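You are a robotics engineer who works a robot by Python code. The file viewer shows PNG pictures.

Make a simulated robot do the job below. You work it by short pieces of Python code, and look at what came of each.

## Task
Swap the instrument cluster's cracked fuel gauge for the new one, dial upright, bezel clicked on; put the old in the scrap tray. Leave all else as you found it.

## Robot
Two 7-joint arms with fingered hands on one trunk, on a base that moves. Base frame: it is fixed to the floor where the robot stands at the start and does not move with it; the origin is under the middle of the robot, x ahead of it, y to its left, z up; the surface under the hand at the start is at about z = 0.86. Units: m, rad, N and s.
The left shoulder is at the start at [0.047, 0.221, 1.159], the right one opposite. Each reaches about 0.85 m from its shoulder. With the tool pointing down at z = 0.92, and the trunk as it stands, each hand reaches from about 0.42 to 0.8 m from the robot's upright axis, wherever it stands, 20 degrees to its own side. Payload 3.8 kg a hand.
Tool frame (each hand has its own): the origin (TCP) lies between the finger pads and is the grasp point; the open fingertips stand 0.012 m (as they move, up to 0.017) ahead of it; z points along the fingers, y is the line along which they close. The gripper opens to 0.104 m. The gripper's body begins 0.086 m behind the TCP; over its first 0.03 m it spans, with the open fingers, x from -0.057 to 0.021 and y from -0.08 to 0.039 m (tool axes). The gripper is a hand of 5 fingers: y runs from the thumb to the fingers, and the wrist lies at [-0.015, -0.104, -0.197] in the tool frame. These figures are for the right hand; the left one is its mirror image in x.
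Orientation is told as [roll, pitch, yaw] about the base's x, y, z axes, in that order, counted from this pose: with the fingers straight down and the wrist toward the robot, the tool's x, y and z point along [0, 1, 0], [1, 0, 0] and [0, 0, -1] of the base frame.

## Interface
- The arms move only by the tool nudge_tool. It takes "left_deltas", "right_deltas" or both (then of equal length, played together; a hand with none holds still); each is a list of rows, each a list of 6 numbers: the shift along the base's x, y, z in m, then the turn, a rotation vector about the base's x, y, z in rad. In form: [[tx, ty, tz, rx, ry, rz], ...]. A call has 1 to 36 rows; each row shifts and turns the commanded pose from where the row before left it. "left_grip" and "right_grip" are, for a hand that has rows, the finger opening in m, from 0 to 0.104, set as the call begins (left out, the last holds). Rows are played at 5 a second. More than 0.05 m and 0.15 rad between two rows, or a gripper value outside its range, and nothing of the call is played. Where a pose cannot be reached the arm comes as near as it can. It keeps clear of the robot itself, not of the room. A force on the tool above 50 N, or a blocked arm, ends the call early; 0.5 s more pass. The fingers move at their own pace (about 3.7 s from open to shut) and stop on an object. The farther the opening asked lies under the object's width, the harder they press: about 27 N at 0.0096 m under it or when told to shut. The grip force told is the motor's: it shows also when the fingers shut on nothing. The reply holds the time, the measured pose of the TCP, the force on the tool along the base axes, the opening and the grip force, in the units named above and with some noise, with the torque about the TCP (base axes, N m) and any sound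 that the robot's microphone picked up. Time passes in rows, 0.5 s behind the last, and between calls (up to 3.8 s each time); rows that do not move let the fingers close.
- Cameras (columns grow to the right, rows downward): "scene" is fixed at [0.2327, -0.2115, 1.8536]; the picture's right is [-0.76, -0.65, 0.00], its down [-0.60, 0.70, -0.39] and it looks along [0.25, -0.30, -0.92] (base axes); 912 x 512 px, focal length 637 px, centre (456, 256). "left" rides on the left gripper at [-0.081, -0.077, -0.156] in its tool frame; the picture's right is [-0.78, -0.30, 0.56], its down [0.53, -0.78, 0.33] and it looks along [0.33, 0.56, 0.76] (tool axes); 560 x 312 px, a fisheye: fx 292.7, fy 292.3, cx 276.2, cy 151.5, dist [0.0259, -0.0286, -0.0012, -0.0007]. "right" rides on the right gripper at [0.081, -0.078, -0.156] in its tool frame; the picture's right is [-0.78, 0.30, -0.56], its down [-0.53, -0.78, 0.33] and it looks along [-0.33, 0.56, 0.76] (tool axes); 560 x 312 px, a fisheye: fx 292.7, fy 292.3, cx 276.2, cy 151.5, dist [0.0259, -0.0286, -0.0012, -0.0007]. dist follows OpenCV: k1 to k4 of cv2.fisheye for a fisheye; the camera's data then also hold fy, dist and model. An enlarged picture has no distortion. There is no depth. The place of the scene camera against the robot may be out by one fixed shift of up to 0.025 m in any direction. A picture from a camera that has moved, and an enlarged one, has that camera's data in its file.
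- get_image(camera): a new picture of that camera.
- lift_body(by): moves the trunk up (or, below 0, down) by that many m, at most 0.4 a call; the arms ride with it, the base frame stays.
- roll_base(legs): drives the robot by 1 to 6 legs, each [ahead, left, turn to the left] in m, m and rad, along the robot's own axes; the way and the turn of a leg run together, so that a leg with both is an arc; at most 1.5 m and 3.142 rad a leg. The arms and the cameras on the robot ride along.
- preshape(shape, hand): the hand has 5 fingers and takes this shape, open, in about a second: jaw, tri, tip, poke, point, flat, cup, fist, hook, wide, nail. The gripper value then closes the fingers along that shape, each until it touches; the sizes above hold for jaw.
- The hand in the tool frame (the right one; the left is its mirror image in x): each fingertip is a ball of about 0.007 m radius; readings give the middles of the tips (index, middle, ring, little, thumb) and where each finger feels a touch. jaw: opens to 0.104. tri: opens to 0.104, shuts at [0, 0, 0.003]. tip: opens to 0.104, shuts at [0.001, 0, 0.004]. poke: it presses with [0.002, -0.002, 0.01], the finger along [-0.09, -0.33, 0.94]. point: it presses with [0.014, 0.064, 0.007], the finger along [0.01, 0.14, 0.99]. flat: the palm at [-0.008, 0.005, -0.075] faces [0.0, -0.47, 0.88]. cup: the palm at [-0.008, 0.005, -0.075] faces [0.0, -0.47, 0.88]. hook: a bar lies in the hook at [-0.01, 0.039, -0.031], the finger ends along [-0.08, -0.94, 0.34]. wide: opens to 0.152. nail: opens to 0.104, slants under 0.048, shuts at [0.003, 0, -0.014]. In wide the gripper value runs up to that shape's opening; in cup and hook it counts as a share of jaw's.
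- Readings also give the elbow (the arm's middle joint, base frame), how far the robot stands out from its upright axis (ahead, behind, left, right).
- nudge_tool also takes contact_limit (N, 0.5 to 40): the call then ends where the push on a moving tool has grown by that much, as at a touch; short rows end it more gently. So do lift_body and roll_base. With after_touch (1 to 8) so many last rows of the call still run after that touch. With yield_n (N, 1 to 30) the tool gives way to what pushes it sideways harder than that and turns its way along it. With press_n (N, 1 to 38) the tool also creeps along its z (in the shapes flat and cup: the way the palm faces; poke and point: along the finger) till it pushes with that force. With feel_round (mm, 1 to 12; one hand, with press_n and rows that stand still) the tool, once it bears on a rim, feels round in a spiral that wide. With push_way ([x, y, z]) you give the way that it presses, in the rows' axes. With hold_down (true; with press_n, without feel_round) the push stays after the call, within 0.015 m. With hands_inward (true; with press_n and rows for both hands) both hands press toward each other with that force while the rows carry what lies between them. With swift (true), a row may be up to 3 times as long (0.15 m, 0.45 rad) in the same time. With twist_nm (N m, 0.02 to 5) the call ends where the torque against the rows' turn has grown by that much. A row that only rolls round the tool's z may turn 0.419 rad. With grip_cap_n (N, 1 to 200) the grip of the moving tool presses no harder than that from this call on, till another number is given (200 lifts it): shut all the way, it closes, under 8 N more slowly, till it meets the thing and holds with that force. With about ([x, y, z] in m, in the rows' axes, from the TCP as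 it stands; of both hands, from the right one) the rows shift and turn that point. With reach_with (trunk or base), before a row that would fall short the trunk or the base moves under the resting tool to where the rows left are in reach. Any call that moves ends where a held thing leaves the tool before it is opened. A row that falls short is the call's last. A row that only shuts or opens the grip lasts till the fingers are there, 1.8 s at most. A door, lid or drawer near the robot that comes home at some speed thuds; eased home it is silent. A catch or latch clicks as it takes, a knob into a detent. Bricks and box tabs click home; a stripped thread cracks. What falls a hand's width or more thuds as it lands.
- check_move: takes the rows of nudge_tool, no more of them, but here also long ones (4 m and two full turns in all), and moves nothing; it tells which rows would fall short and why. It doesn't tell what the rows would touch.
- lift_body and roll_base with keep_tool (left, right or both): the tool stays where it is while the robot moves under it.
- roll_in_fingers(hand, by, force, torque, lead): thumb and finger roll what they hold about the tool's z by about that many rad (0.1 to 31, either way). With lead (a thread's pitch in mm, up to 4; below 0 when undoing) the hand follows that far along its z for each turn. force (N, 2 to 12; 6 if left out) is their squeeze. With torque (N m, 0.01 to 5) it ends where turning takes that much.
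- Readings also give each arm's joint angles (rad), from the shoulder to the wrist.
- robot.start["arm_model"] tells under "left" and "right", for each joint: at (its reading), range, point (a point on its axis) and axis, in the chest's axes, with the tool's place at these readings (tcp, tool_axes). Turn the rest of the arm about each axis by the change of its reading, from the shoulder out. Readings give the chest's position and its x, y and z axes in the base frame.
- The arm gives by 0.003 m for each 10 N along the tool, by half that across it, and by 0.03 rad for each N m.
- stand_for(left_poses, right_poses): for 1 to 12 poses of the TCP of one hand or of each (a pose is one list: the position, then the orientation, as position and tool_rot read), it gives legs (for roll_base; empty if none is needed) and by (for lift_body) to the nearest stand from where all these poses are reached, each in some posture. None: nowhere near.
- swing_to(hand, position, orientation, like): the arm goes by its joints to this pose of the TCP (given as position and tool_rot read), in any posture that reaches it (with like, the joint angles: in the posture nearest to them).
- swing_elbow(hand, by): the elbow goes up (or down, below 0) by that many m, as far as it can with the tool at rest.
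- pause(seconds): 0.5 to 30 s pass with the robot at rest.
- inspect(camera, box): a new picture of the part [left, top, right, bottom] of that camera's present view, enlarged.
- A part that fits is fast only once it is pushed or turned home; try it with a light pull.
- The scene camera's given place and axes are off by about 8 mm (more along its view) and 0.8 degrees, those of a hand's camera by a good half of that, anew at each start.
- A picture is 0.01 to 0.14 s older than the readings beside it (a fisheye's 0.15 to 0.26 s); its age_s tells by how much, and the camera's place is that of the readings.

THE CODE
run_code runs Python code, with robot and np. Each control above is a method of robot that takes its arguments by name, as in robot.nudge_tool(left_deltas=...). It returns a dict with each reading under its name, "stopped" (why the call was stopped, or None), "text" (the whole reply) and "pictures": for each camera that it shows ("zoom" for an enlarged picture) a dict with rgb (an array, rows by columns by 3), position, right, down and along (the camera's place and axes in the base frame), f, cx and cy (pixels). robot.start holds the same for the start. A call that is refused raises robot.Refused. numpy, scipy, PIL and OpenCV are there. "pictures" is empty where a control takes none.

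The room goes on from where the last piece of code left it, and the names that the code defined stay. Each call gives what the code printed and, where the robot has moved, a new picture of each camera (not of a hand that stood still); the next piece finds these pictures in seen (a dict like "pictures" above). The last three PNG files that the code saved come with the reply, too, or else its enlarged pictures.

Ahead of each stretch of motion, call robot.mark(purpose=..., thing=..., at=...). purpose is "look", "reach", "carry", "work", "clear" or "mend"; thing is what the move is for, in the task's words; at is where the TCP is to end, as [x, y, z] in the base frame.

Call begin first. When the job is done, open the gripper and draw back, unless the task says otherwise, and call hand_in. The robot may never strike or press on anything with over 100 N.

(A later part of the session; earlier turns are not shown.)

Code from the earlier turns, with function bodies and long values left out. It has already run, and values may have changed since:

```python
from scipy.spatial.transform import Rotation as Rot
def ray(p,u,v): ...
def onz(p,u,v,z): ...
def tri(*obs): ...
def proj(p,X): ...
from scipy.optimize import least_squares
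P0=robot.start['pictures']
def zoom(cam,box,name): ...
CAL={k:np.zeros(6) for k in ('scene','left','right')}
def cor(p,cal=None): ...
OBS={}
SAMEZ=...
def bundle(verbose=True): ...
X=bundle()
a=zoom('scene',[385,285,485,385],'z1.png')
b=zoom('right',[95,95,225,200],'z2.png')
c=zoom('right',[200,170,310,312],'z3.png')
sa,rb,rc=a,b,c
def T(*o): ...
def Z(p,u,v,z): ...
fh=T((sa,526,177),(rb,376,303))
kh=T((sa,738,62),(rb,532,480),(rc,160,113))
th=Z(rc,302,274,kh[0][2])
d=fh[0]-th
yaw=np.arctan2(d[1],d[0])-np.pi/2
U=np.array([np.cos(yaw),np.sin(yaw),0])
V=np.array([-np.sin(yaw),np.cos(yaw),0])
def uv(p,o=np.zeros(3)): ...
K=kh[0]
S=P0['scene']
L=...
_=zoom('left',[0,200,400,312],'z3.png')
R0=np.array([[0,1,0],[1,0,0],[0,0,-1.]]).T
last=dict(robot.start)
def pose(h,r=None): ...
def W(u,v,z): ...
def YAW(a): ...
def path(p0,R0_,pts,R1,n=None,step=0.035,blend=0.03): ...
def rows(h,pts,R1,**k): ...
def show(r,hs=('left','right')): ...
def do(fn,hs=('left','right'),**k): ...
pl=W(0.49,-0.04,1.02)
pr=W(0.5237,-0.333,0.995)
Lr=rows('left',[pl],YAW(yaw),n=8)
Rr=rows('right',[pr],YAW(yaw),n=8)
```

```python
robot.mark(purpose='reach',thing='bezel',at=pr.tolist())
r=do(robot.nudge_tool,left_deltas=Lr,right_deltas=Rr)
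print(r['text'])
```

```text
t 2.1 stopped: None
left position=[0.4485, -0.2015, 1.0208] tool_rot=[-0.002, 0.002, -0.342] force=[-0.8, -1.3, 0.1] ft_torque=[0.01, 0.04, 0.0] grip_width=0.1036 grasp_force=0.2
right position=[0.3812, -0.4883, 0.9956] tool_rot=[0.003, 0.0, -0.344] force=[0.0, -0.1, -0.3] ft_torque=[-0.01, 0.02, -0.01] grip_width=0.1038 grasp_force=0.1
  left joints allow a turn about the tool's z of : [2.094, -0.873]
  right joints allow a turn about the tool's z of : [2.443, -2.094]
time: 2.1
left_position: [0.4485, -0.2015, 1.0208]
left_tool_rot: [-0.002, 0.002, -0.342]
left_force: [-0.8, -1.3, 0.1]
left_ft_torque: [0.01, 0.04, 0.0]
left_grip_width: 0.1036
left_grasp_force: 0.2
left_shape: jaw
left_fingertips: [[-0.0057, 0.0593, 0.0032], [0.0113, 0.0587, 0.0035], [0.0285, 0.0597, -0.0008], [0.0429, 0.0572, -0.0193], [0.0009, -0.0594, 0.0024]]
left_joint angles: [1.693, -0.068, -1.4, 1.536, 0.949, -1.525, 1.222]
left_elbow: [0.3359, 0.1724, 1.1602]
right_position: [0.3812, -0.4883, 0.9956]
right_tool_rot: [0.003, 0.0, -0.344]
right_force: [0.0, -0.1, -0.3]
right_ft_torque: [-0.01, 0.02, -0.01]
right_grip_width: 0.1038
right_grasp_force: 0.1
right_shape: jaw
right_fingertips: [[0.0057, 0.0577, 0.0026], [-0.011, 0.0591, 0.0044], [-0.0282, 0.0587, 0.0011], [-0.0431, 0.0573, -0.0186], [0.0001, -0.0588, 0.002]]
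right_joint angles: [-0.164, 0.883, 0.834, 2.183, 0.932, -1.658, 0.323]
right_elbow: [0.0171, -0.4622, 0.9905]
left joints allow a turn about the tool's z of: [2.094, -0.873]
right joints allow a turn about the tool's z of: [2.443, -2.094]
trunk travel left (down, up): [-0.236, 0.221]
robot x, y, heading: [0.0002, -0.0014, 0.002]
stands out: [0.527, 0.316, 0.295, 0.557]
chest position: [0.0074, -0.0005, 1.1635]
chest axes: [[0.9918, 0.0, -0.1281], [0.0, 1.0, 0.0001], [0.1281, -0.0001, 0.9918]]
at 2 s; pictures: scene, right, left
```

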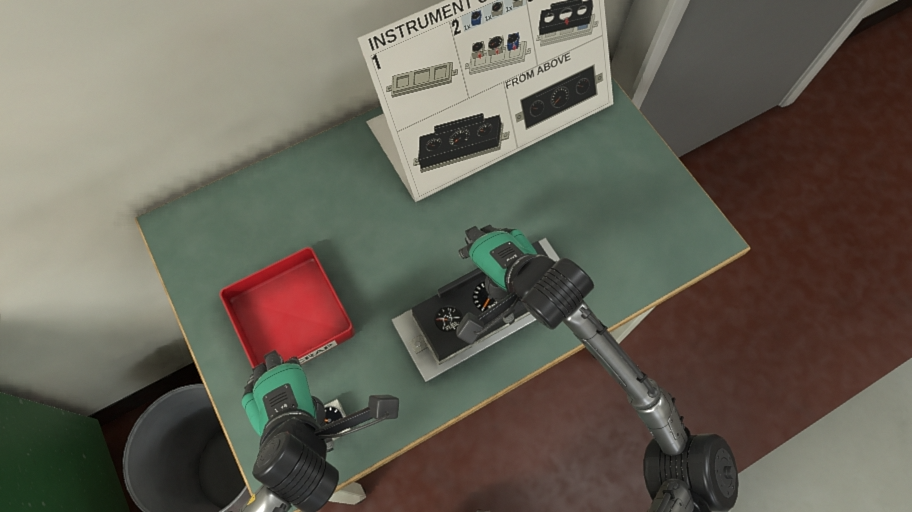

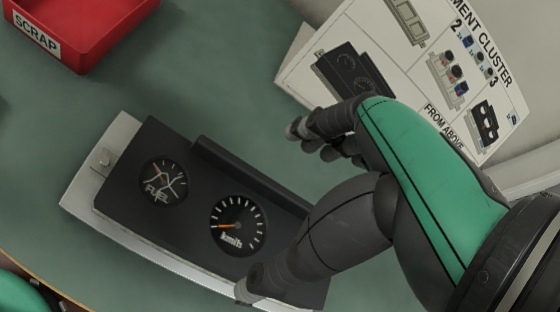

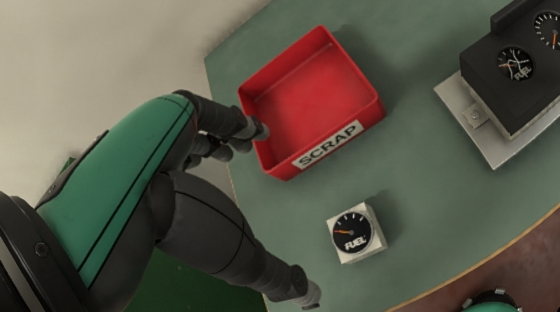

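```python
r4=zoom('right',[50,100,280,280],'z1.png')
l2=zoom('left',[285,115,400,275],'z2.png')
l3=zoom('left',[430,20,560,175],'z3.png')
```

```text
at 2 s; pictures: z1.png, z2.png, z3.png
```

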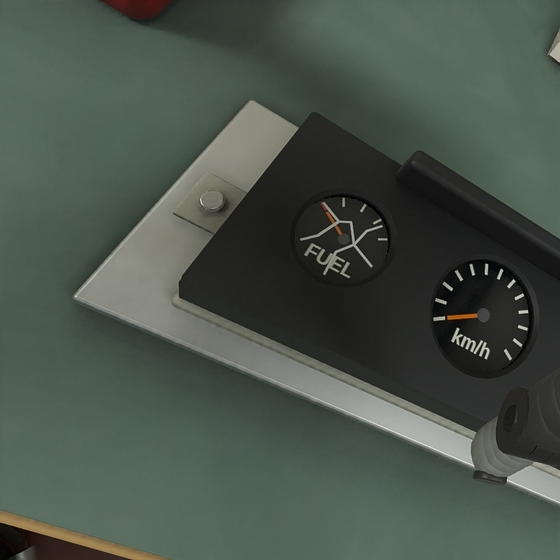

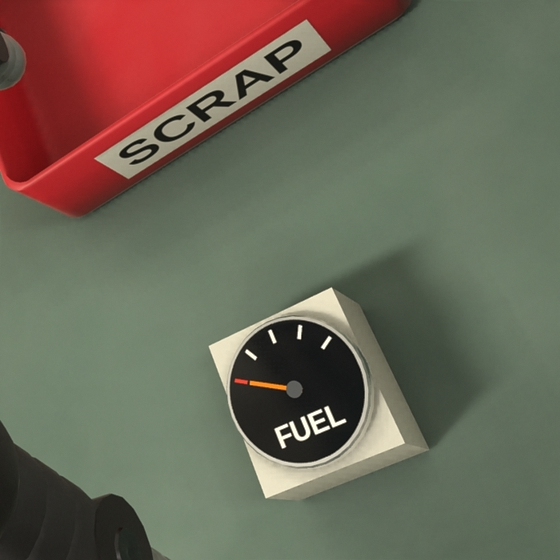

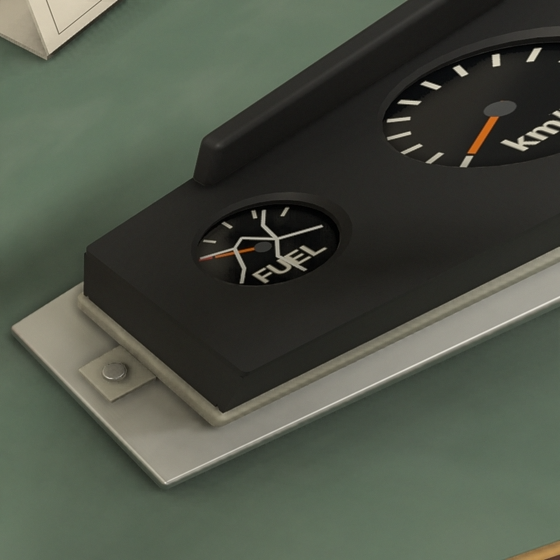

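```python
def add(p,d):
    for k,(u,v) in d.items(): OBS.setdefault(k,[]).append((p,u,v))
OBS.pop('bezNLb')
add(r4,{'fuelhub':(343,239),'kmhub':(484,315),'bolt':(211,199),'plateFL':(251,100),'plateNL':(75,298),'bezFL':(313,111)})
add(l2,{'gA':(209,346),'gB':(332,288),'gC':(405,443),'gD':(266,498),'ghub':(294,389),"gC'":(428,449),'lTL':(94,158),'lTR':(307,20),'lBR':(331,50),'lBL':(128,179)})
add(l3,{'fuelhub':(263,246),'kmhub':(500,108),'bolt':(115,370),'plateFL':(12,327),'plateNL':(167,484),'bezFL':(87,246),'bezNL':(245,372)})
X=bundle()
for k in ('fuelhub','kmhub','ghub','bezFL','bezNL','plateFL','plateNL','gA','gB','gC','gD'): print(k,uv(X[k]))
print('bez bottom NL',uv(T((sa,478,392),(l3,221,413),(r4,179,298))[0]))
```

```text
cost 14.691821864778396 {'scene': array([ 0.0149,  0.0022, -0.0083, -0.011 ,  0.009 ,  0.0026]), 'left': array([-0.0009,  0.0001,  0.0025,  0.0049, -0.0033,  0.0038]), 'right': array([-0.0009,  0.0008, -0.0026, -0.0026,  0.0002,  0.0046])}
gA [ 0.4716 -0.1909  0.8959] [0.0011 0.0011 0.0023] [0.0002 0.     0.0002 0.    ]
gB [ 0.4544 -0.2314  0.8959] [0.0011 0.0011 0.0023] [0.0002 0.0001 0.0003 0.0002]
gC [ 0.4104 -0.2128  0.896 ] [0.0011 0.001  0.0023] [0.0001 0.     0.     0.0001]
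gD [ 0.4273 -0.1722  0.896 ] [0.0011 0.001  0.0023] [0.0002 0.0001 0.0004 0.0002]
ghub [ 0.4409 -0.2018  0.9001] [0.0011 0.0011 0.0024] [0.     0.0003 0.0001 0.0002]
gC' [ 0.4108 -0.2127  0.8673] [0.0011 0.0011 0.0027] [0.0003 0.0002 0.0002]
fuelhub [ 0.4033 -0.4281  0.9221] [0.001  0.0011 0.0025] [0.0003 0.0001 0.0003 0.0001]
kmhub [ 0.3781 -0.4975  0.9221] [0.0011 0.0012 0.0025] [0.0003 0.0001 0.0003 0.0002]
bolt [ 0.4218 -0.3751  0.8848] [0.0011 0.001  0.0026] [0.0002 0.0005 0.0005 0.0002]
plateFL [ 0.4821 -0.3794  0.8742] [0.0012 0.0011 0.0024] [0.0001 0.0006 0.0001 0.0004]
plateNL [ 0.3745 -0.3405  0.8742] [0.001  0.001  0.0024] [0.0002 0.0004 0.0004 0.0002]
bezFL [ 0.457  -0.4046  0.9274] [0.0011 0.0011 0.0024] [0.0004 0.0003 0.0003 0.0003]
bezNL [ 0.3772 -0.3748  0.9274] [0.001  0.001  0.0024] [0.0005 0.0003 0.0002]
lTL [ 0.5494 -0.2088  0.903 ] [0.0013 0.0012 0.0024] [0.0002 0.0002 0.0002 0.0002]
lTR [ 0.5186 -0.293   0.9031] [0.0012 0.0012 0.0024] [0.0003 0.0002 0.0003 0.0003]
lBR [ 0.5189 -0.2931  0.8771] [0.0013 0.0012 0.0024] [0.0001 0.0001 0.0003 0.0003]
lBL [ 0.5494 -0.2085  0.8771] [0.0013 0.0012 0.0024] [0.0001 0.0002 0.0002 0.0002]
tNL [ 0.5641 -0.1809  0.9113] [0.0015 0.0013 0.0026] [0.0007 0.0007 0.0007]
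tNR [ 0.5118 -0.3243  0.9113] [0.0015 0.0014 0.0026] [0.0007 0.0002 0.0007]
tFR [ 0.6537 -0.3754  0.9113] [0.0019 0.0015 0.0026] [0.0005 0.0006 0.0003]
tFL [ 0.7062 -0.2318  0.9113] [0.002  0.0015 0.0026] [0.0004 0.0003 0.0001]
fuelhub [ 0.5236 -0.2677  0.9221]
kmhub [ 0.5232 -0.3417  0.9221]
ghub [ 0.4831 -0.042   0.9001]
bezFL [ 0.5664 -0.2276  0.9274]
bezNL [ 0.4812 -0.2263  0.9274]
plateFL [ 0.5815 -0.1955  0.8742]
plateNL [ 0.4671 -0.1949  0.8742]
gA [ 0.5083 -0.0214  0.8959]
gB [ 0.5058 -0.0653  0.8959]
gC [ 0.458  -0.0626  0.896 ]
gD [ 0.4603 -0.0186  0.896 ]
bez bottom NL [ 0.4813 -0.2267  0.8865]
at 2 s; pictures: none, as the robot has not moved
```

```python
robot.mark(purpose='reach',thing='instrument cluster',at=pr.tolist())
r=do(robot.roll_base,legs=[[-0.031,-0.178,-0.3425]],keep_tool='both')
print(r['text'])
```

```text
t 8.1 stopped: None
left position=[0.4475, -0.2022, 1.0193] tool_rot=[0.0, 0.001, -0.339] force=[-0.3, 0.3, -0.2] ft_torque=[0.0, -0.02, 0.02] grip_width=0.1036 grasp_force=0.0
right position=[0.3814, -0.4896, 0.9947] tool_rot=[0.001, -0.002, -0.347] force=[-0.3, -0.2, -0.1] ft_torque=[-0.02, -0.02, 0.0] grip_width=0.1038 grasp_force=0.1
time: 8.1
left_position: [0.4475, -0.2022, 1.0193]
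left_tool_rot: [0.0, 0.001, -0.339]
left_force: [-0.3, 0.3, -0.2]
left_ft_torque: [0.0, -0.02, 0.02]
left_grip_width: 0.1036
left_grasp_force: 0.0
left_shape: jaw
left_fingertips: [[-0.0057, 0.0593, 0.0032], [0.0113, 0.0587, 0.0035], [0.0285, 0.0597, -0.0008], [0.0429, 0.0572, -0.0193], [0.0009, -0.0594, 0.0024]]
left_joint angles: [1.59, 0.949, -1.271, 2.143, 1.038, -1.52, 1.14]
left_elbow: [0.3131, 0.1667, 1.1446]
right_position: [0.3814, -0.4896, 0.9947]
right_tool_rot: [0.001, -0.002, -0.347]
right_force: [-0.3, -0.2, -0.1]
right_ft_torque: [-0.02, -0.02, 0.0]
right_grip_width: 0.1038
right_grasp_force: 0.1
right_shape: jaw
right_fingertips: [[0.0057, 0.0577, 0.0026], [-0.011, 0.0591, 0.0044], [-0.0282, 0.0587, 0.0011], [-0.0431, 0.0573, -0.0186], [0.0001, -0.0588, 0.002]]
right_joint angles: [1.002, 0.675, -0.665, 2.035, 0.674, -1.737, 0.81]
right_elbow: [0.0423, -0.6174, 1.0257]
trunk travel left (down, up): [-0.236, 0.22]
robot x, y, heading: [-0.0632, -0.1677, -0.342]
stands out: [0.6, 0.359, 0.511, 0.467]
chest position: [-0.0546, -0.1728, 1.1629]
chest axes: [[0.9347, -0.3315, -0.1283], [0.3343, 0.9425, 0.0001], [0.1209, -0.043, 0.9917]]
at 8 s; pictures: scene
```

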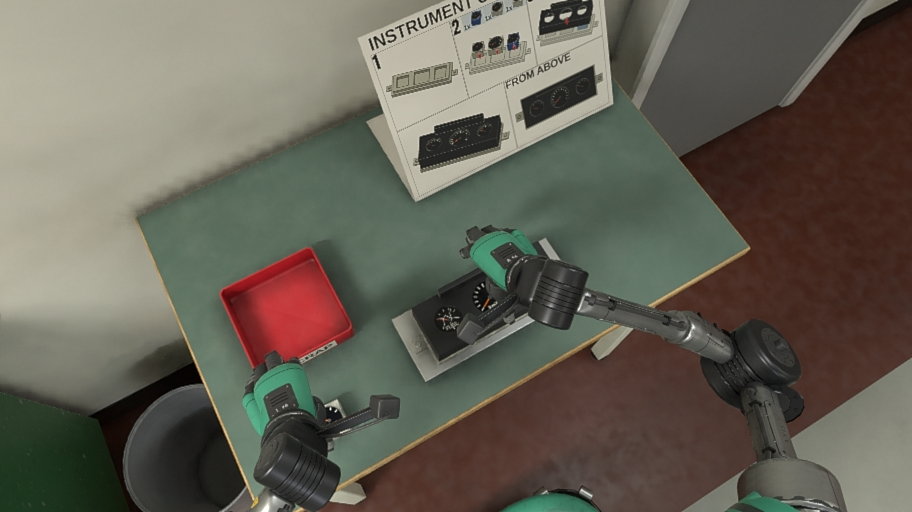

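```python
r5=zoom('right',[50,100,280,280],'z1.png')
l4=zoom('left',[430,20,560,175],'z2.png')
for p in (r5,l4):
    print({k:proj(cor(p),X[k]).round(1).tolist() for k in ('fuelhub','kmhub','bolt','plateFL','plateNL')})
r6=zoom('right',[220,80,400,312],'z3.png')
def tips(h,r=None):
    r=r or last
    p,R=pose(h,r);return np.array([p+R.as_matrix()@R0@np.array(t) for t in r[h+'_fingertips']])
print([proj(cor(r6),t).round(1) for t in tips('right')])
gR=W(0.5238,-0.335,0.912)
print(robot.check_move(right_deltas=rows('right',[gR,gR+[0,0,0.07],W(0.52,-0.60,0.99)],YAW(yaw),blend=0.001),)['text'])
print(robot.check_move(left_deltas=rows('left',[W(0.5236,-0.27,0.99),W(0.5236,-0.27,0.91)],YAW(yaw)),)['text'])
```

```text
{'fuelhub': [341.1, 233.0], 'kmhub': [481.7, 309.2], 'bolt': [205.8, 193.7], 'plateFL': [247.1, 94.4], 'plateNL': [68.7, 293.6]}
{'fuelhub': [263.2, 245.7], 'kmhub': [501.8, 106.7], 'bolt': [114.5, 369.4], 'plateFL': [11.5, 326.0], 'plateNL': [166.4, 484.0]}
[array([221.3, 121.9]), array([253.1, 145.3]), array([291.6, 167.2]), array([356.9, 174.2]), array([121.8, 463.5])]
every row is in reach
right fingertips at the last pose, as now bent (base frame): [[0.345, -0.753, 0.988], [0.34, -0.77, 0.987], [0.334, -0.786, 0.991], [0.327, -0.799, 1.01], [0.232, -0.719, 0.989]]
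every row is in reach
left fingertips at the last pose, as now bent (base frame): [[0.455, -0.455, 0.907], [0.462, -0.439, 0.906], [0.469, -0.423, 0.91], [0.471, -0.408, 0.929], [0.347, -0.41, 0.908]]
at 8 s; pictures: scene, z1.png, z2.png, z3.png
```

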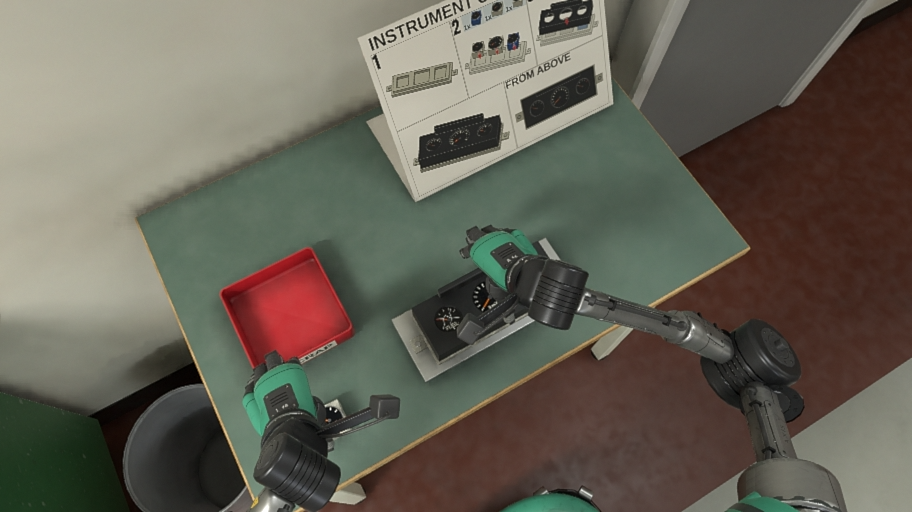

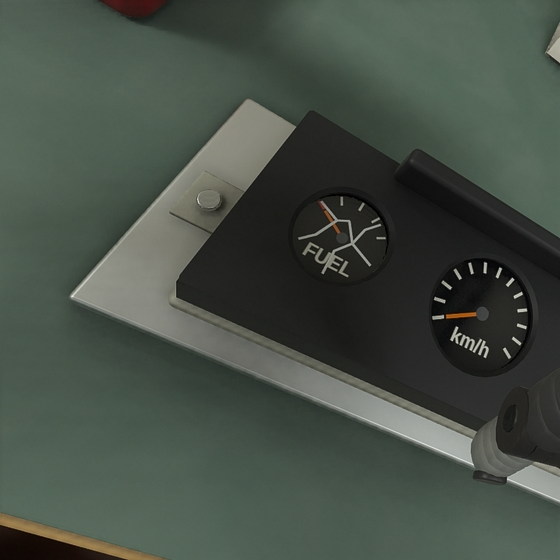

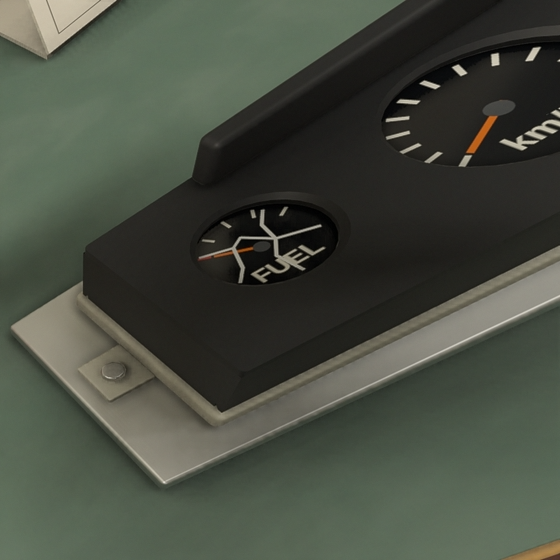

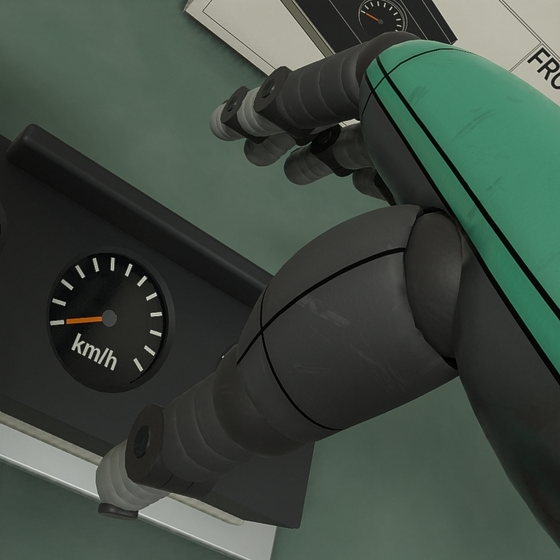

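```python
def toolray(p,h,u,v,r=None):
    # ray in the tool frame, from the camera's mount
    s=1 if h=='right' else -1
    m={'cam':h,'position':np.array([0.081*s,-0.0775,-0.156])}
    p0=P0[h];pp,RR=pose(h,robot.start);M=(RR.as_matrix()@R0).T
    q=dict(p);q['position']=M@(p0['position']-pp)
    for k in ('right','down','along'): q[k]=M@p0[k]
    return ray(cor(q),u,v)
for n,(u_,v_,x_) in {'tip':(222,123,0.006),'DIP':(238,100,0.014),'PIP':(270,88,0.018),'PIPin':(300,133,0.008),'prox in':(360,120,0.012),'MCP':(400,70,0.014),'thumbIP':(142,442,0.011),'thumb in':(235,360,0.0)}.items():
    o,d=toolray(r6,'right',u_,v_);print(n,o+d*(x_-o[0])/d[0])
```

```text
tip [0.006  0.0623 0.0038]
DIP [ 0.014   0.0551 -0.0187]
PIP [ 0.018   0.0424 -0.0439]
PIPin [ 0.008   0.0296 -0.0495]
prox in [ 0.012   0.0171 -0.077 ]
MCP [ 0.014   0.0241 -0.0889]
thumbIP [ 0.011  -0.0539 -0.0232]
thumb in [ 0.     -0.0305 -0.035 ]
at 8 s; pictures: none, as the robot has not moved
```

```python
robot.mark(purpose='reach',thing='cracked fuel gauge',at=pl.tolist())
r=do(robot.preshape,shape='tri',hand='left')
print(r['left_fingertips'])
l5=zoom('left',[150,70,340,312],'z1.png')
l6=zoom('left',[475,0,530,50],'z2.png')
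r7=zoom('right',[175,120,235,175],'z3.png')
```

```text
t 9.0 stopped: None
left position=[0.4474, -0.2018, 1.0193] tool_rot=[0.0, 0.001, -0.339] force=[0.8, -0.2, 0.5] ft_torque=[0.0, 0.01, -0.01] grip_width=0.1022 grasp_force=0.1
right position=[0.3813, -0.4893, 0.9948] tool_rot=[0.001, -0.002, -0.347] force=[-0.1, -0.9, 0.1] ft_torque=[0.02, -0.05, 0.02] grip_width=0.1038 grasp_force=0.1
[[-0.0083, 0.0573, 0.0027], [0.0091, 0.0587, 0.0038], [0.0249, -0.0072, -0.0535], [0.0371, -0.009, -0.0568], [0.0003, -0.0601, 0.002]]
at 9 s; pictures: scene, z1.png, z2.png, z3.png
```

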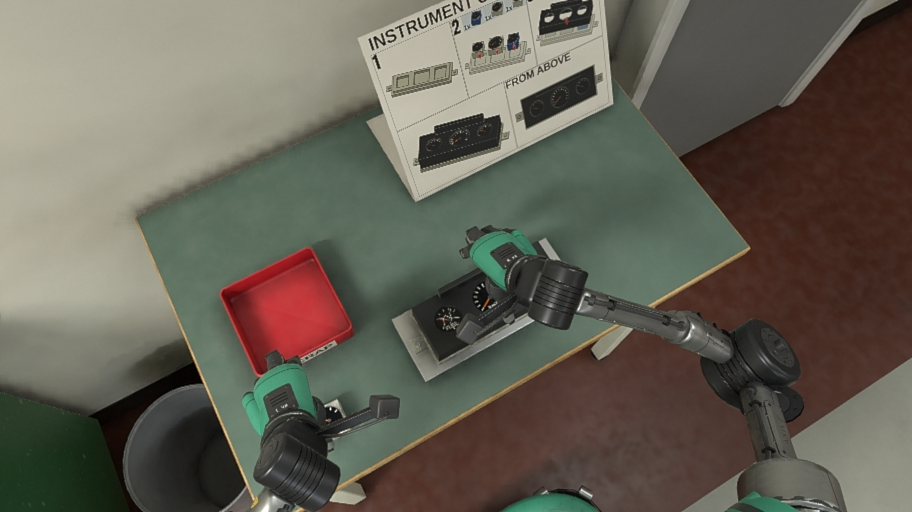

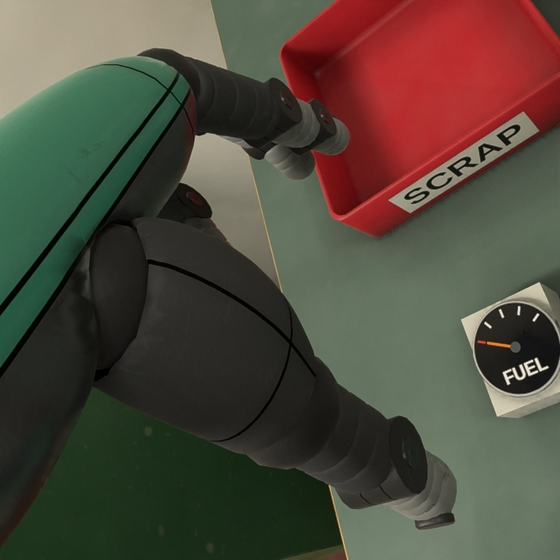

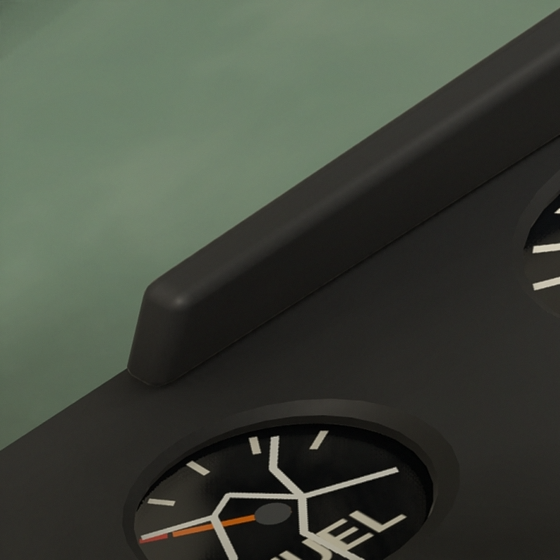

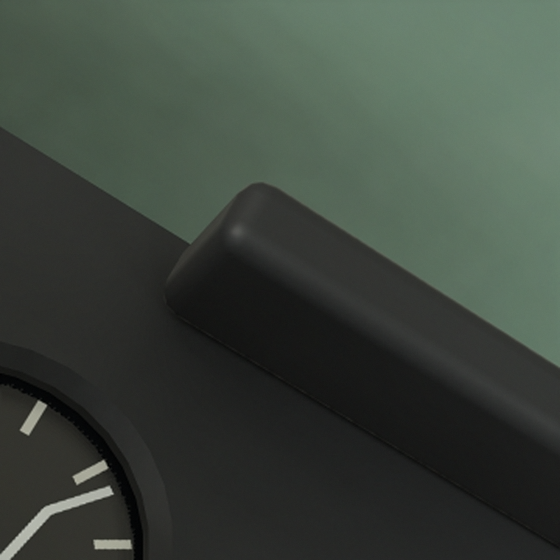

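```python
for u_,v_ in ((180,320),(560,547),(0,128),(188,245)): print('r',uv(Z(r7,u_,v_,0.9274)))
for u_,v_ in ((170,387),(560,133),(0,448),(128,370)): print('l',uv(Z(l6,u_,v_,0.9274)))
print(uv(T((r7,237,233),(l6,180,298))[0]),uv(T((r7,258,184),(l6,150,287))[0]))
for u_,v_ in ((483,67),(615,0),(345,115),(470,47)): print('s',uv(Z(sa,u_,v_,0.9274)))
print(uv(Z(sa,475,18,0.947)))
```

```text
r [ 0.5553 -0.2771  0.9274]
r [ 0.5552 -0.3307  0.9274]
r [ 0.5644 -0.2493  0.9274]
r [ 0.5641 -0.2736  0.9274]
l [ 0.557  -0.2743  0.9274]
l [ 0.5576 -0.3401  0.9274]
l [ 0.5673 -0.2486  0.9274]
l [ 0.566  -0.2733  0.9274]
[ 0.5594 -0.2753  0.9471] [ 0.5657 -0.2746  0.9472]
s [ 0.5585 -0.273   0.9274]
s [ 0.5572 -0.3183  0.9274]
s [ 0.5659 -0.2297  0.9274]
s [ 0.566  -0.2727  0.9274]
[ 0.5671 -0.2755  0.947 ]
at 9 s; pictures: none, as the robot has not moved
```

```python
yaw_c=np.arctan2(*(X['fuelhub']-X['kmhub'])[[1,0]])-np.pi/2
print(yaw_c,np.arctan2(*(X['plateFL']-X['plateNL'])[[1,0]]))
yawC=-0.346
gR=W(0.5612,-0.3417,0.9425)
robot.mark(purpose='reach',thing='bezel',at=gR.tolist())
r=do(robot.preshape,hs=['right'],shape='tri',hand='right')
r=do(robot.nudge_tool,hs=['right'],right_deltas=rows('right',[gR+[0,0,0.03],gR+[0,0,0.003]],YAW(yawC),n=13,blend=0.02),right_grip=0.028)
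print(r['right_fingertips'])
r8=zoom('right',[170,110,380,290],'z1.png')
l7=zoom('left',[470,0,560,70],'z2.png')
```

```text
-0.34831727595777484 -0.3471739204913448
t 9.9 stopped: None
right position=[0.3813, -0.4894, 0.9948] tool_rot=[0.001, -0.002, -0.347] force=[-0.2, 0.1, -0.4] ft_torque=[-0.02, 0.01, 0.01] grip_width=0.1021 grasp_force=0.0
t 13.0 stopped: None
right position=[0.4149, -0.5096, 0.9462] tool_rot=[-0.001, -0.002, -0.347] force=[-0.3, -1.6, 0.2] ft_torque=[0.0, 0.01, 0.0] grip_width=0.0284 grasp_force=0.1
  right joints allow a turn about the tool's z of : [2.618, -2.618]
[[0.0091, 0.0218, 0.0042], [-0.0087, 0.0209, 0.0037], [-0.0248, -0.0069, -0.0551], [-0.0359, -0.0082, -0.0616], [-0.0001, -0.0224, 0.0032]]
at 13 s; pictures: scene, right, z1.png, z2.png
```

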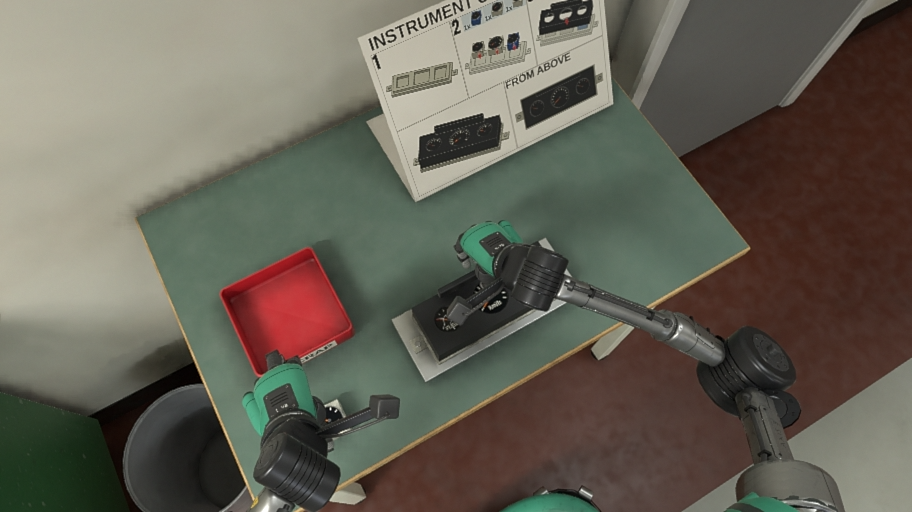

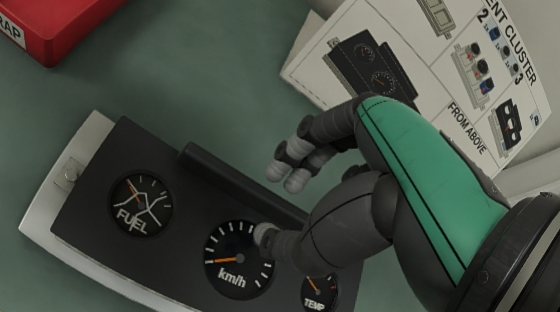

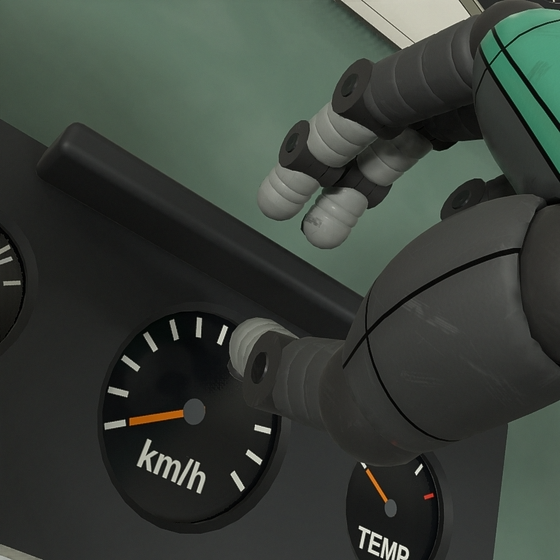

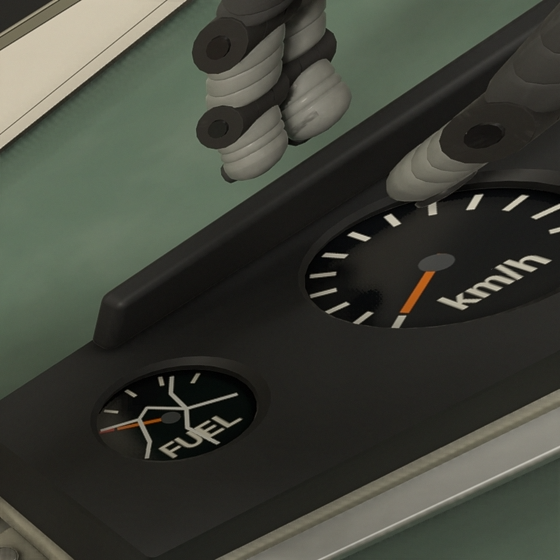

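```python
print([uv(t) for t in tips('right')])
print([proj(cor(l7),t).round(1) for t in tips('right')]);print([proj(cor(r8),t).round(1) for t in tips('right')])
print('idx',uv(T((r8,279,200),(l7,247,154))[0]),'thumb',uv(T((r8,252,345),(l7,414,178))[0]),'km',uv(T((r8,194,411),(l7,437,262))[0]),'ridge',uv(T((r8,61,153),(l7,120,299))[0]))
add(r8,{'kmhub':(194,411),'temphub':(391,508)});add(rc,{'temphub':(302,274)});add(l7,{'kmhub':(437,262),'fuelhub':(171,417)})
SAMEZ[4]=['fuelhub','kmhub','temphub']
X=bundle(False)
for k in ('fuelhub','kmhub','temphub','ghub','bezFL','bezNL'): print(k,uv(X[k]))
```

```text
[array([ 0.5838, -0.3316,  0.942 ]), array([ 0.5828, -0.3494,  0.9426]), array([ 0.5548, -0.3653,  1.0013]), array([ 0.5535, -0.3764,  1.0078]), array([ 0.5396, -0.3406,  0.943 ])]
[array([237. , 169.9]), array([301.1, 127. ]), array([ 633.6, -168.2]), array([ 745.5, -266.9]), array([414.3, 185.7])]
[array([277.1, 195.2]), array([323.5, 227.1]), array([505.7, 304.5]), array([563. , 328.2]), array([256.6, 351. ])]
idx [ 0.5784 -0.3282  0.9515] thumb [ 0.5373 -0.3345  0.9513] km [ 0.5224 -0.3377  0.926 ] ridge [ 0.556  -0.2712  0.9543]
fuelhub [ 0.5248 -0.2682  0.9191]
kmhub [ 0.5246 -0.3425  0.919 ]
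temphub [ 0.5244 -0.4168  0.919 ]
ghub [ 0.4831 -0.0414  0.899 ]
bezFL [ 0.5674 -0.2275  0.9254]
bezNL [ 0.4817 -0.2263  0.9254]
at 13 s; pictures: none, as the robot has not moved
```

```python
gR=W(0.5616,-0.342,0.940)
robot.mark(purpose='reach',thing='bezel',at=gR.tolist())
Z6=[0.]*6
r=do(robot.nudge_tool,hs=['right'],right_deltas=rows('right',[gR],YAW(yawC),n=2)+[Z6]*5,right_grip=0.0)
print(r['right_fingertips']);grabR=dict(r)
r9=zoom('right',[40,100,380,312],'z1.png')
l8=zoom('left',[430,0,560,175],'z2.png')
r9b=zoom('right',[170,110,380,290],'z3.png')
```

```text
t 15.7 stopped: None
right position=[0.4143, -0.5095, 0.9414] tool_rot=[0.002, -0.003, -0.344] force=[2.0, 2.8, 0.3] ft_torque=[0.08, -0.09, 0.12] grip_width=0.007 grasp_force=26.7
  left_mean force : [0.0, -0.05, -0.18]
  right_mean force : [0.73, 0.46, 0.05]
  right_touch : [[0.0059, 0.0064, 0.0042], [-0.0151, 0.006, 0.0035], None, None, [-0.0012, -0.0037, 0.0017]]
  right joints allow a turn about the tool's z of : [2.618, -2.618]
  heard : pop
[[0.0059, 0.0096, 0.0037], [-0.0155, 0.0102, 0.003], [-0.0255, -0.0053, -0.0654], [-0.037, -0.0055, -0.0699], [-0.0013, -0.0089, 0.0019]]
at 16 s; pictures: scene, right, z1.png, z2.png, z3.png
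```

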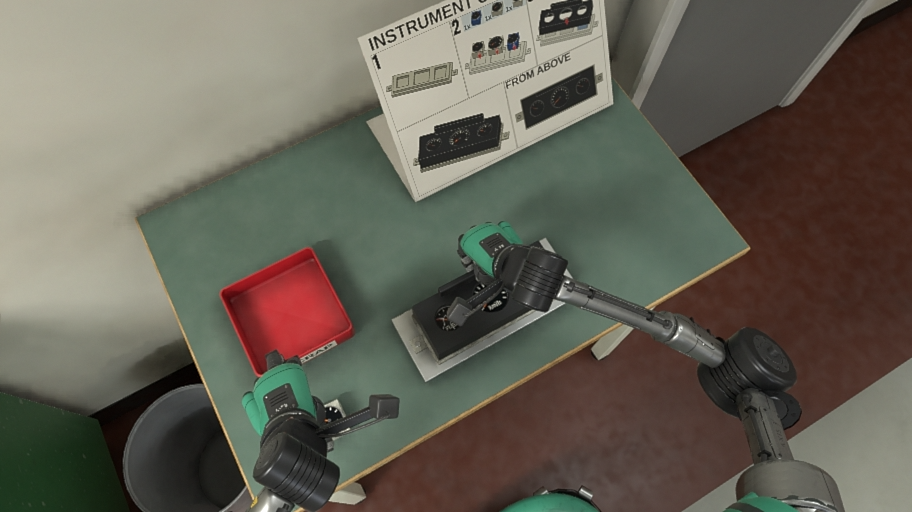

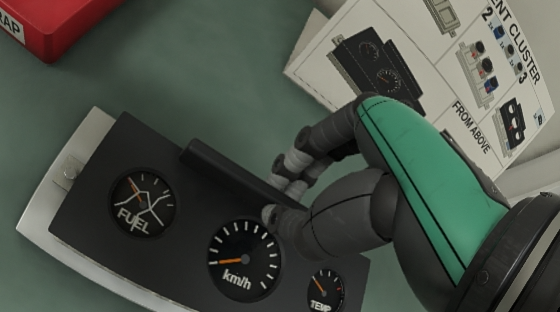

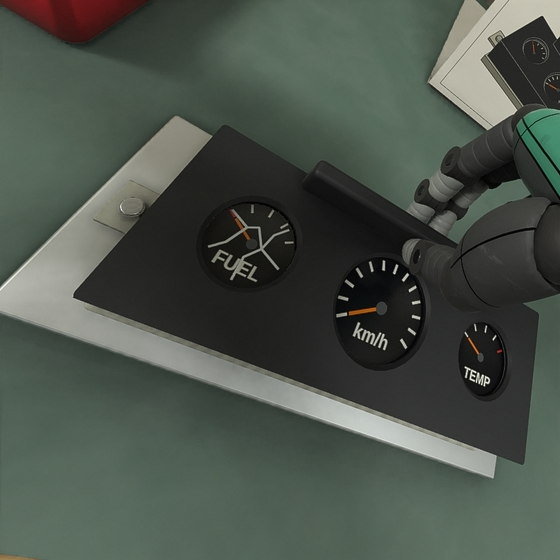

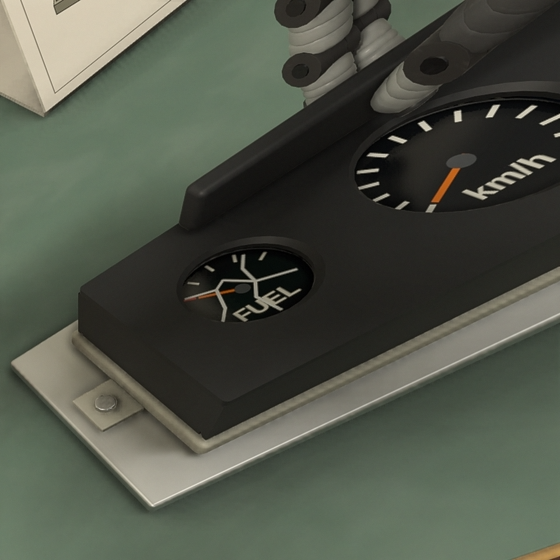

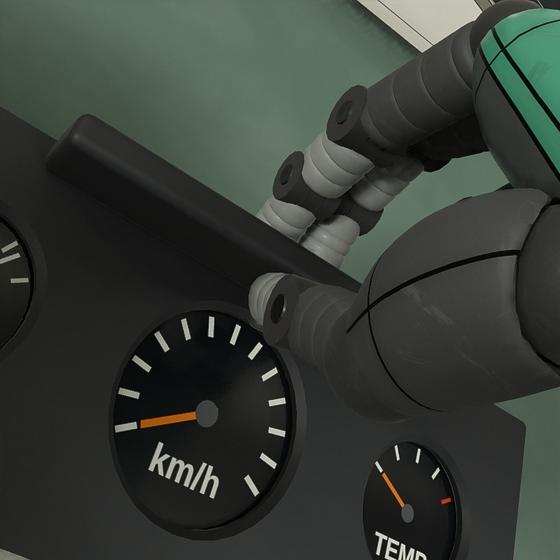

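```python
robot.mark(purpose='work',thing='bezel',at=(gR+[0,0,0.06]).tolist())
dz=[0.002,0.003,0.004,0.005,0.005,0.005,0.006,0.008,0.008,0.008,0.006]
r=do(robot.nudge_tool,hs=['right'],right_deltas=[[0,0,z,0,0,0] for z in dz],contact_limit=25)
print(r['right_fingertips'])
r10=zoom('right',[40,100,380,312],'z1.png')
l9=zoom('left',[430,0,560,175],'z2.png')
s9=zoom('scene',[380,240,580,390],'z3.png')
```

```text
t 19.6 stopped: None
right position=[0.4148, -0.5096, 0.9997] tool_rot=[-0.001, -0.001, -0.347] force=[0.3, 0.9, -0.2] ft_torque=[-0.01, -0.04, -0.05] grip_width=0.006 grasp_force=27.0
  right_touch : [[0.0063, 0.0073, 0.0039], [-0.0106, 0.002, 0.0022], None, None, [0.0007, -0.0047, 0.002]]
  right joints allow a turn about the tool's z of : [2.443, -2.443]
[[0.0052, 0.0108, 0.0042], [-0.012, 0.007, 0.0005], [-0.0254, -0.0048, -0.0647], [-0.037, -0.0055, -0.0699], [0.0007, -0.0099, 0.0019]]
at 20 s; pictures: scene, right, z1.png, z2.png, z3.png
```

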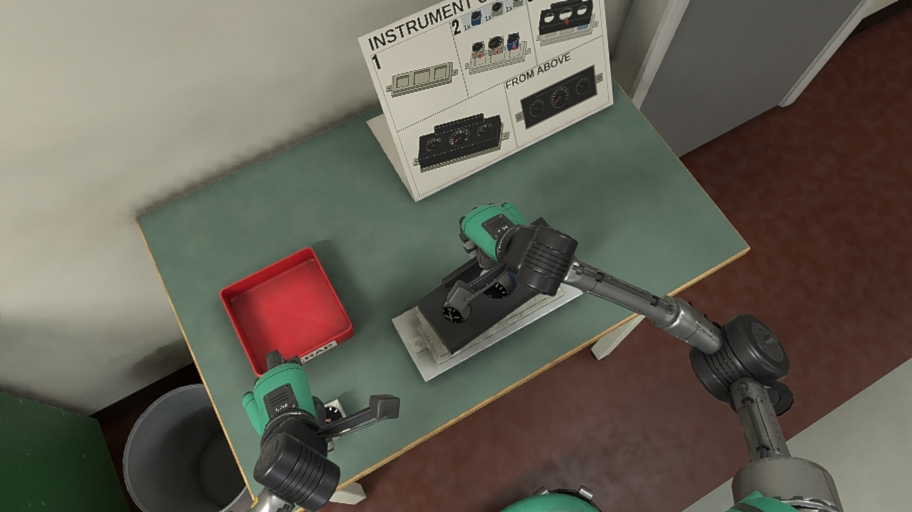

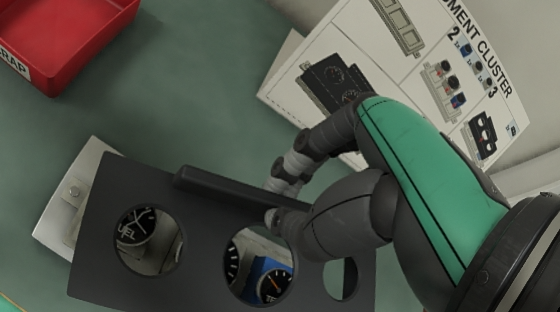

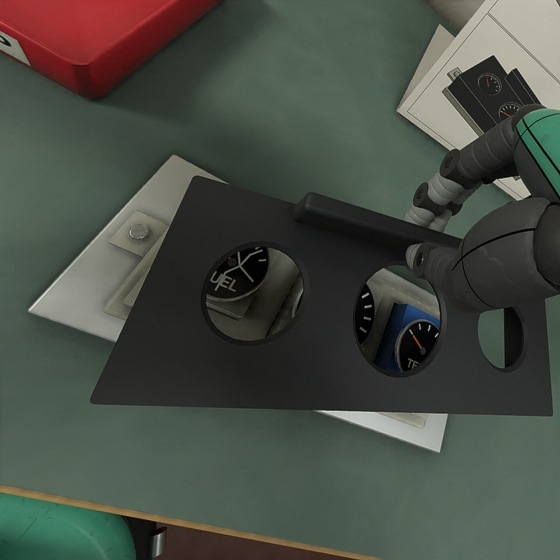

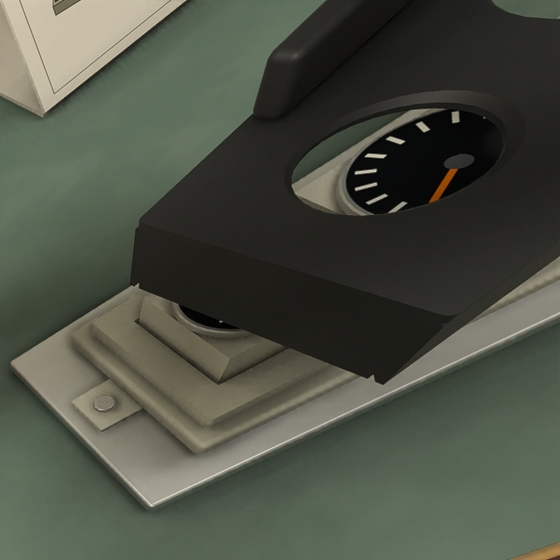

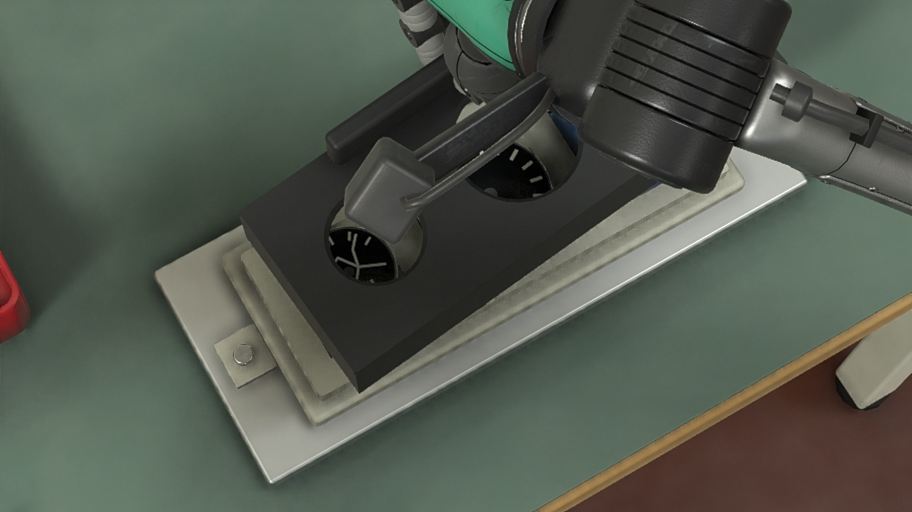

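```python
K=X['kmhub']
for n,(u_,v_) in {'FL':(222,124),'NL':(73,297),'NR':(524,463),'FR':(540,312)}.items(): print(n,uv(Z(r9,u_,v_,0.9254),K))
hw,hl=0.0428,0.1155
BZ={'FL':[hw,hl,0],'NL':[-hw,hl,0],'NR':[-hw,-hl,0],'FR':[hw,-hl,0],'NLb':[-hw,hl,-0.041],'FLb':[hw,hl,-0.041],'NRb':[-hw,-hl,-0.041]}
def fitpose(model,obs,p0,rv0):
    cs=[(model[k],*ray(cor(p),u,v)) for k,p,u,v in obs]
    def f(x):
        R=Rot.from_rotvec(x[3:]);r=[]
        for m,o,d in cs:
            w=x[:3]+R.apply(m)-o;r.append(w-d*(w@d))
        return np.concatenate(r)
    s=least_squares(f,np.r_[p0,rv0])
    return s.x[:3],Rot.from_rotvec(s.x[3:]),np.linalg.norm(s.fun.reshape(-1,3),axis=1)
pb,Rb,e=fitpose(BZ,[('FL',r10,195,176),('NL',r10,89,403),('NR',r10,553,415),('FL',l9,137,224),('NL',l9,452,318),('NLb',l9,382,384),('FL',s9,239,211),('NL',s9,356,372),('NLb',s9,360,394)],K+[0,0,0.06],[0,0,yaw])
print(uv(pb),Rb.as_euler('xyz'),e)
for k in BZ: print(k,uv(pb+Rb.apply(BZ[k])))
```

```text
FL [0.0426 0.1182 0.9254]
NL [-0.0449  0.1173  0.9254]
NR [-0.0451 -0.118   0.9254]
FR [ 0.0436 -0.1194  0.9254]
[ 0.5257 -0.3511  0.9903] [-0.0177  0.0232 -0.1478] [0.008  0.0083 0.0017 0.0046 0.0034 0.0026 0.0076 0.0095 0.0091]
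FL [ 0.5453 -0.2296  0.9873]
NL [ 0.4613 -0.2461  0.9893]
NR [ 0.5061 -0.4727  0.9933]
FR [ 0.5901 -0.4561  0.9914]
NLb [ 0.4605 -0.247   0.9483]
FLb [ 0.5445 -0.2304  0.9463]
NRb [ 0.5053 -0.4736  0.9524]
at 20 s; pictures: none, as the robot has not moved
```

```python
for n,o in {'FL':[(r10,195,176),(l9,137,224),(s9,239,211)],'NL':[(r10,89,403),(l9,452,318),(s9,356,372)]}.items():
    for pr_ in ((0,1),(1,2),(0,2)):
        x,e=T(*[o[i] for i in pr_]);print(n,pr_,uv(x),e)
for p in (r9,r10,l8,l9,s9):
    print({k:proj(cor(p),X[k]).round(1).tolist() for k in ('fuelhub','kmhub','temphub','bolt','plateFL','plateNL')},p['position'],p['f'],p['cx'],p['cy'])
print(CAL)
```

```text
FL (0, 1) [ 0.5403 -0.2314  0.9837] [0.0018 0.0018]
FL (1, 2) [ 0.5538 -0.2354  0.9727] [0.0046 0.0046]
FL (0, 2) [ 0.548  -0.2315  0.979 ] [0.0074 0.0074]
NL (0, 1) [ 0.4568 -0.2505  0.9849] [0.0025 0.0025]
NL (1, 2) [ 0.46   -0.2377  1.0022] [0.005 0.005]
NL (0, 2) [ 0.4612 -0.245   1.005 ] [0.0083 0.0083]
{'fuelhub': [255.1, 243.3], 'kmhub': [380.8, 305.7], 'temphub': [477.4, 353.6], 'bolt': [135.9, 206.6], 'plateFL': [181.0, 118.6], 'plateNL': [-4.5, 304.3]} [ 0.3686 -0.406   1.0976] 341.0 419.2 176.2
{'fuelhub': [233.2, 260.1], 'kmhub': [337.9, 308.8], 'temphub': [422.1, 347.9], 'bolt': [138.0, 230.1], 'plateFL': [174.7, 153.6], 'plateNL': [30.2, 309.4]} [ 0.3691 -0.4071  1.1556] 341.0 419.2 176.2
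{'fuelhub': [242.7, 290.0], 'kmhub': [461.9, 162.7], 'temphub': [753.4, -6.8], 'bolt': [106.6, 402.8], 'plateFL': [12.1, 362.6], 'plateNL': [154.2, 508.2]} [ 0.3492 -0.2523  1.1746] 454.1 -262.5 471.9
{'fuelhub': [241.4, 290.4], 'kmhub': [460.2, 163.1], 'temphub': [751.2, -6.3], 'bolt': [105.5, 403.0], 'plateFL': [11.2, 362.9], 'plateNL': [153.2, 508.4]} [ 0.349  -0.2528  1.1745] 454.1 -262.5 471.9
{'fuelhub': [348.7, 271.3], 'kmhub': [490.2, 194.2], 'temphub': [627.5, 119.2], 'bolt': [242.9, 354.4], 'plateFL': [154.4, 271.8], 'plateNL': [271.2, 483.4]} [ 0.2327 -0.2115  1.8536] 2173.3 374.1 54.6
{'scene': array([ 0.0132,  0.0007, -0.0102, -0.012 ,  0.0103,  0.0002]), 'left': array([-0.0004,  0.0005,  0.0033,  0.0039, -0.0051,  0.0029]), 'right': array([ 0.    ,  0.0006, -0.0027, -0.0037, -0.0017,  0.003 ])}
at 20 s; pictures: none, as the robot has not moved
```

```python
r11=zoom('right',[40,100,380,312],'z1.png')
l10=zoom('left',[430,0,560,175],'z2.png')
s10=zoom('scene',[380,240,580,390],'z3.png')
```

```text
at 20 s; pictures: z1.png, z2.png, z3.png
```

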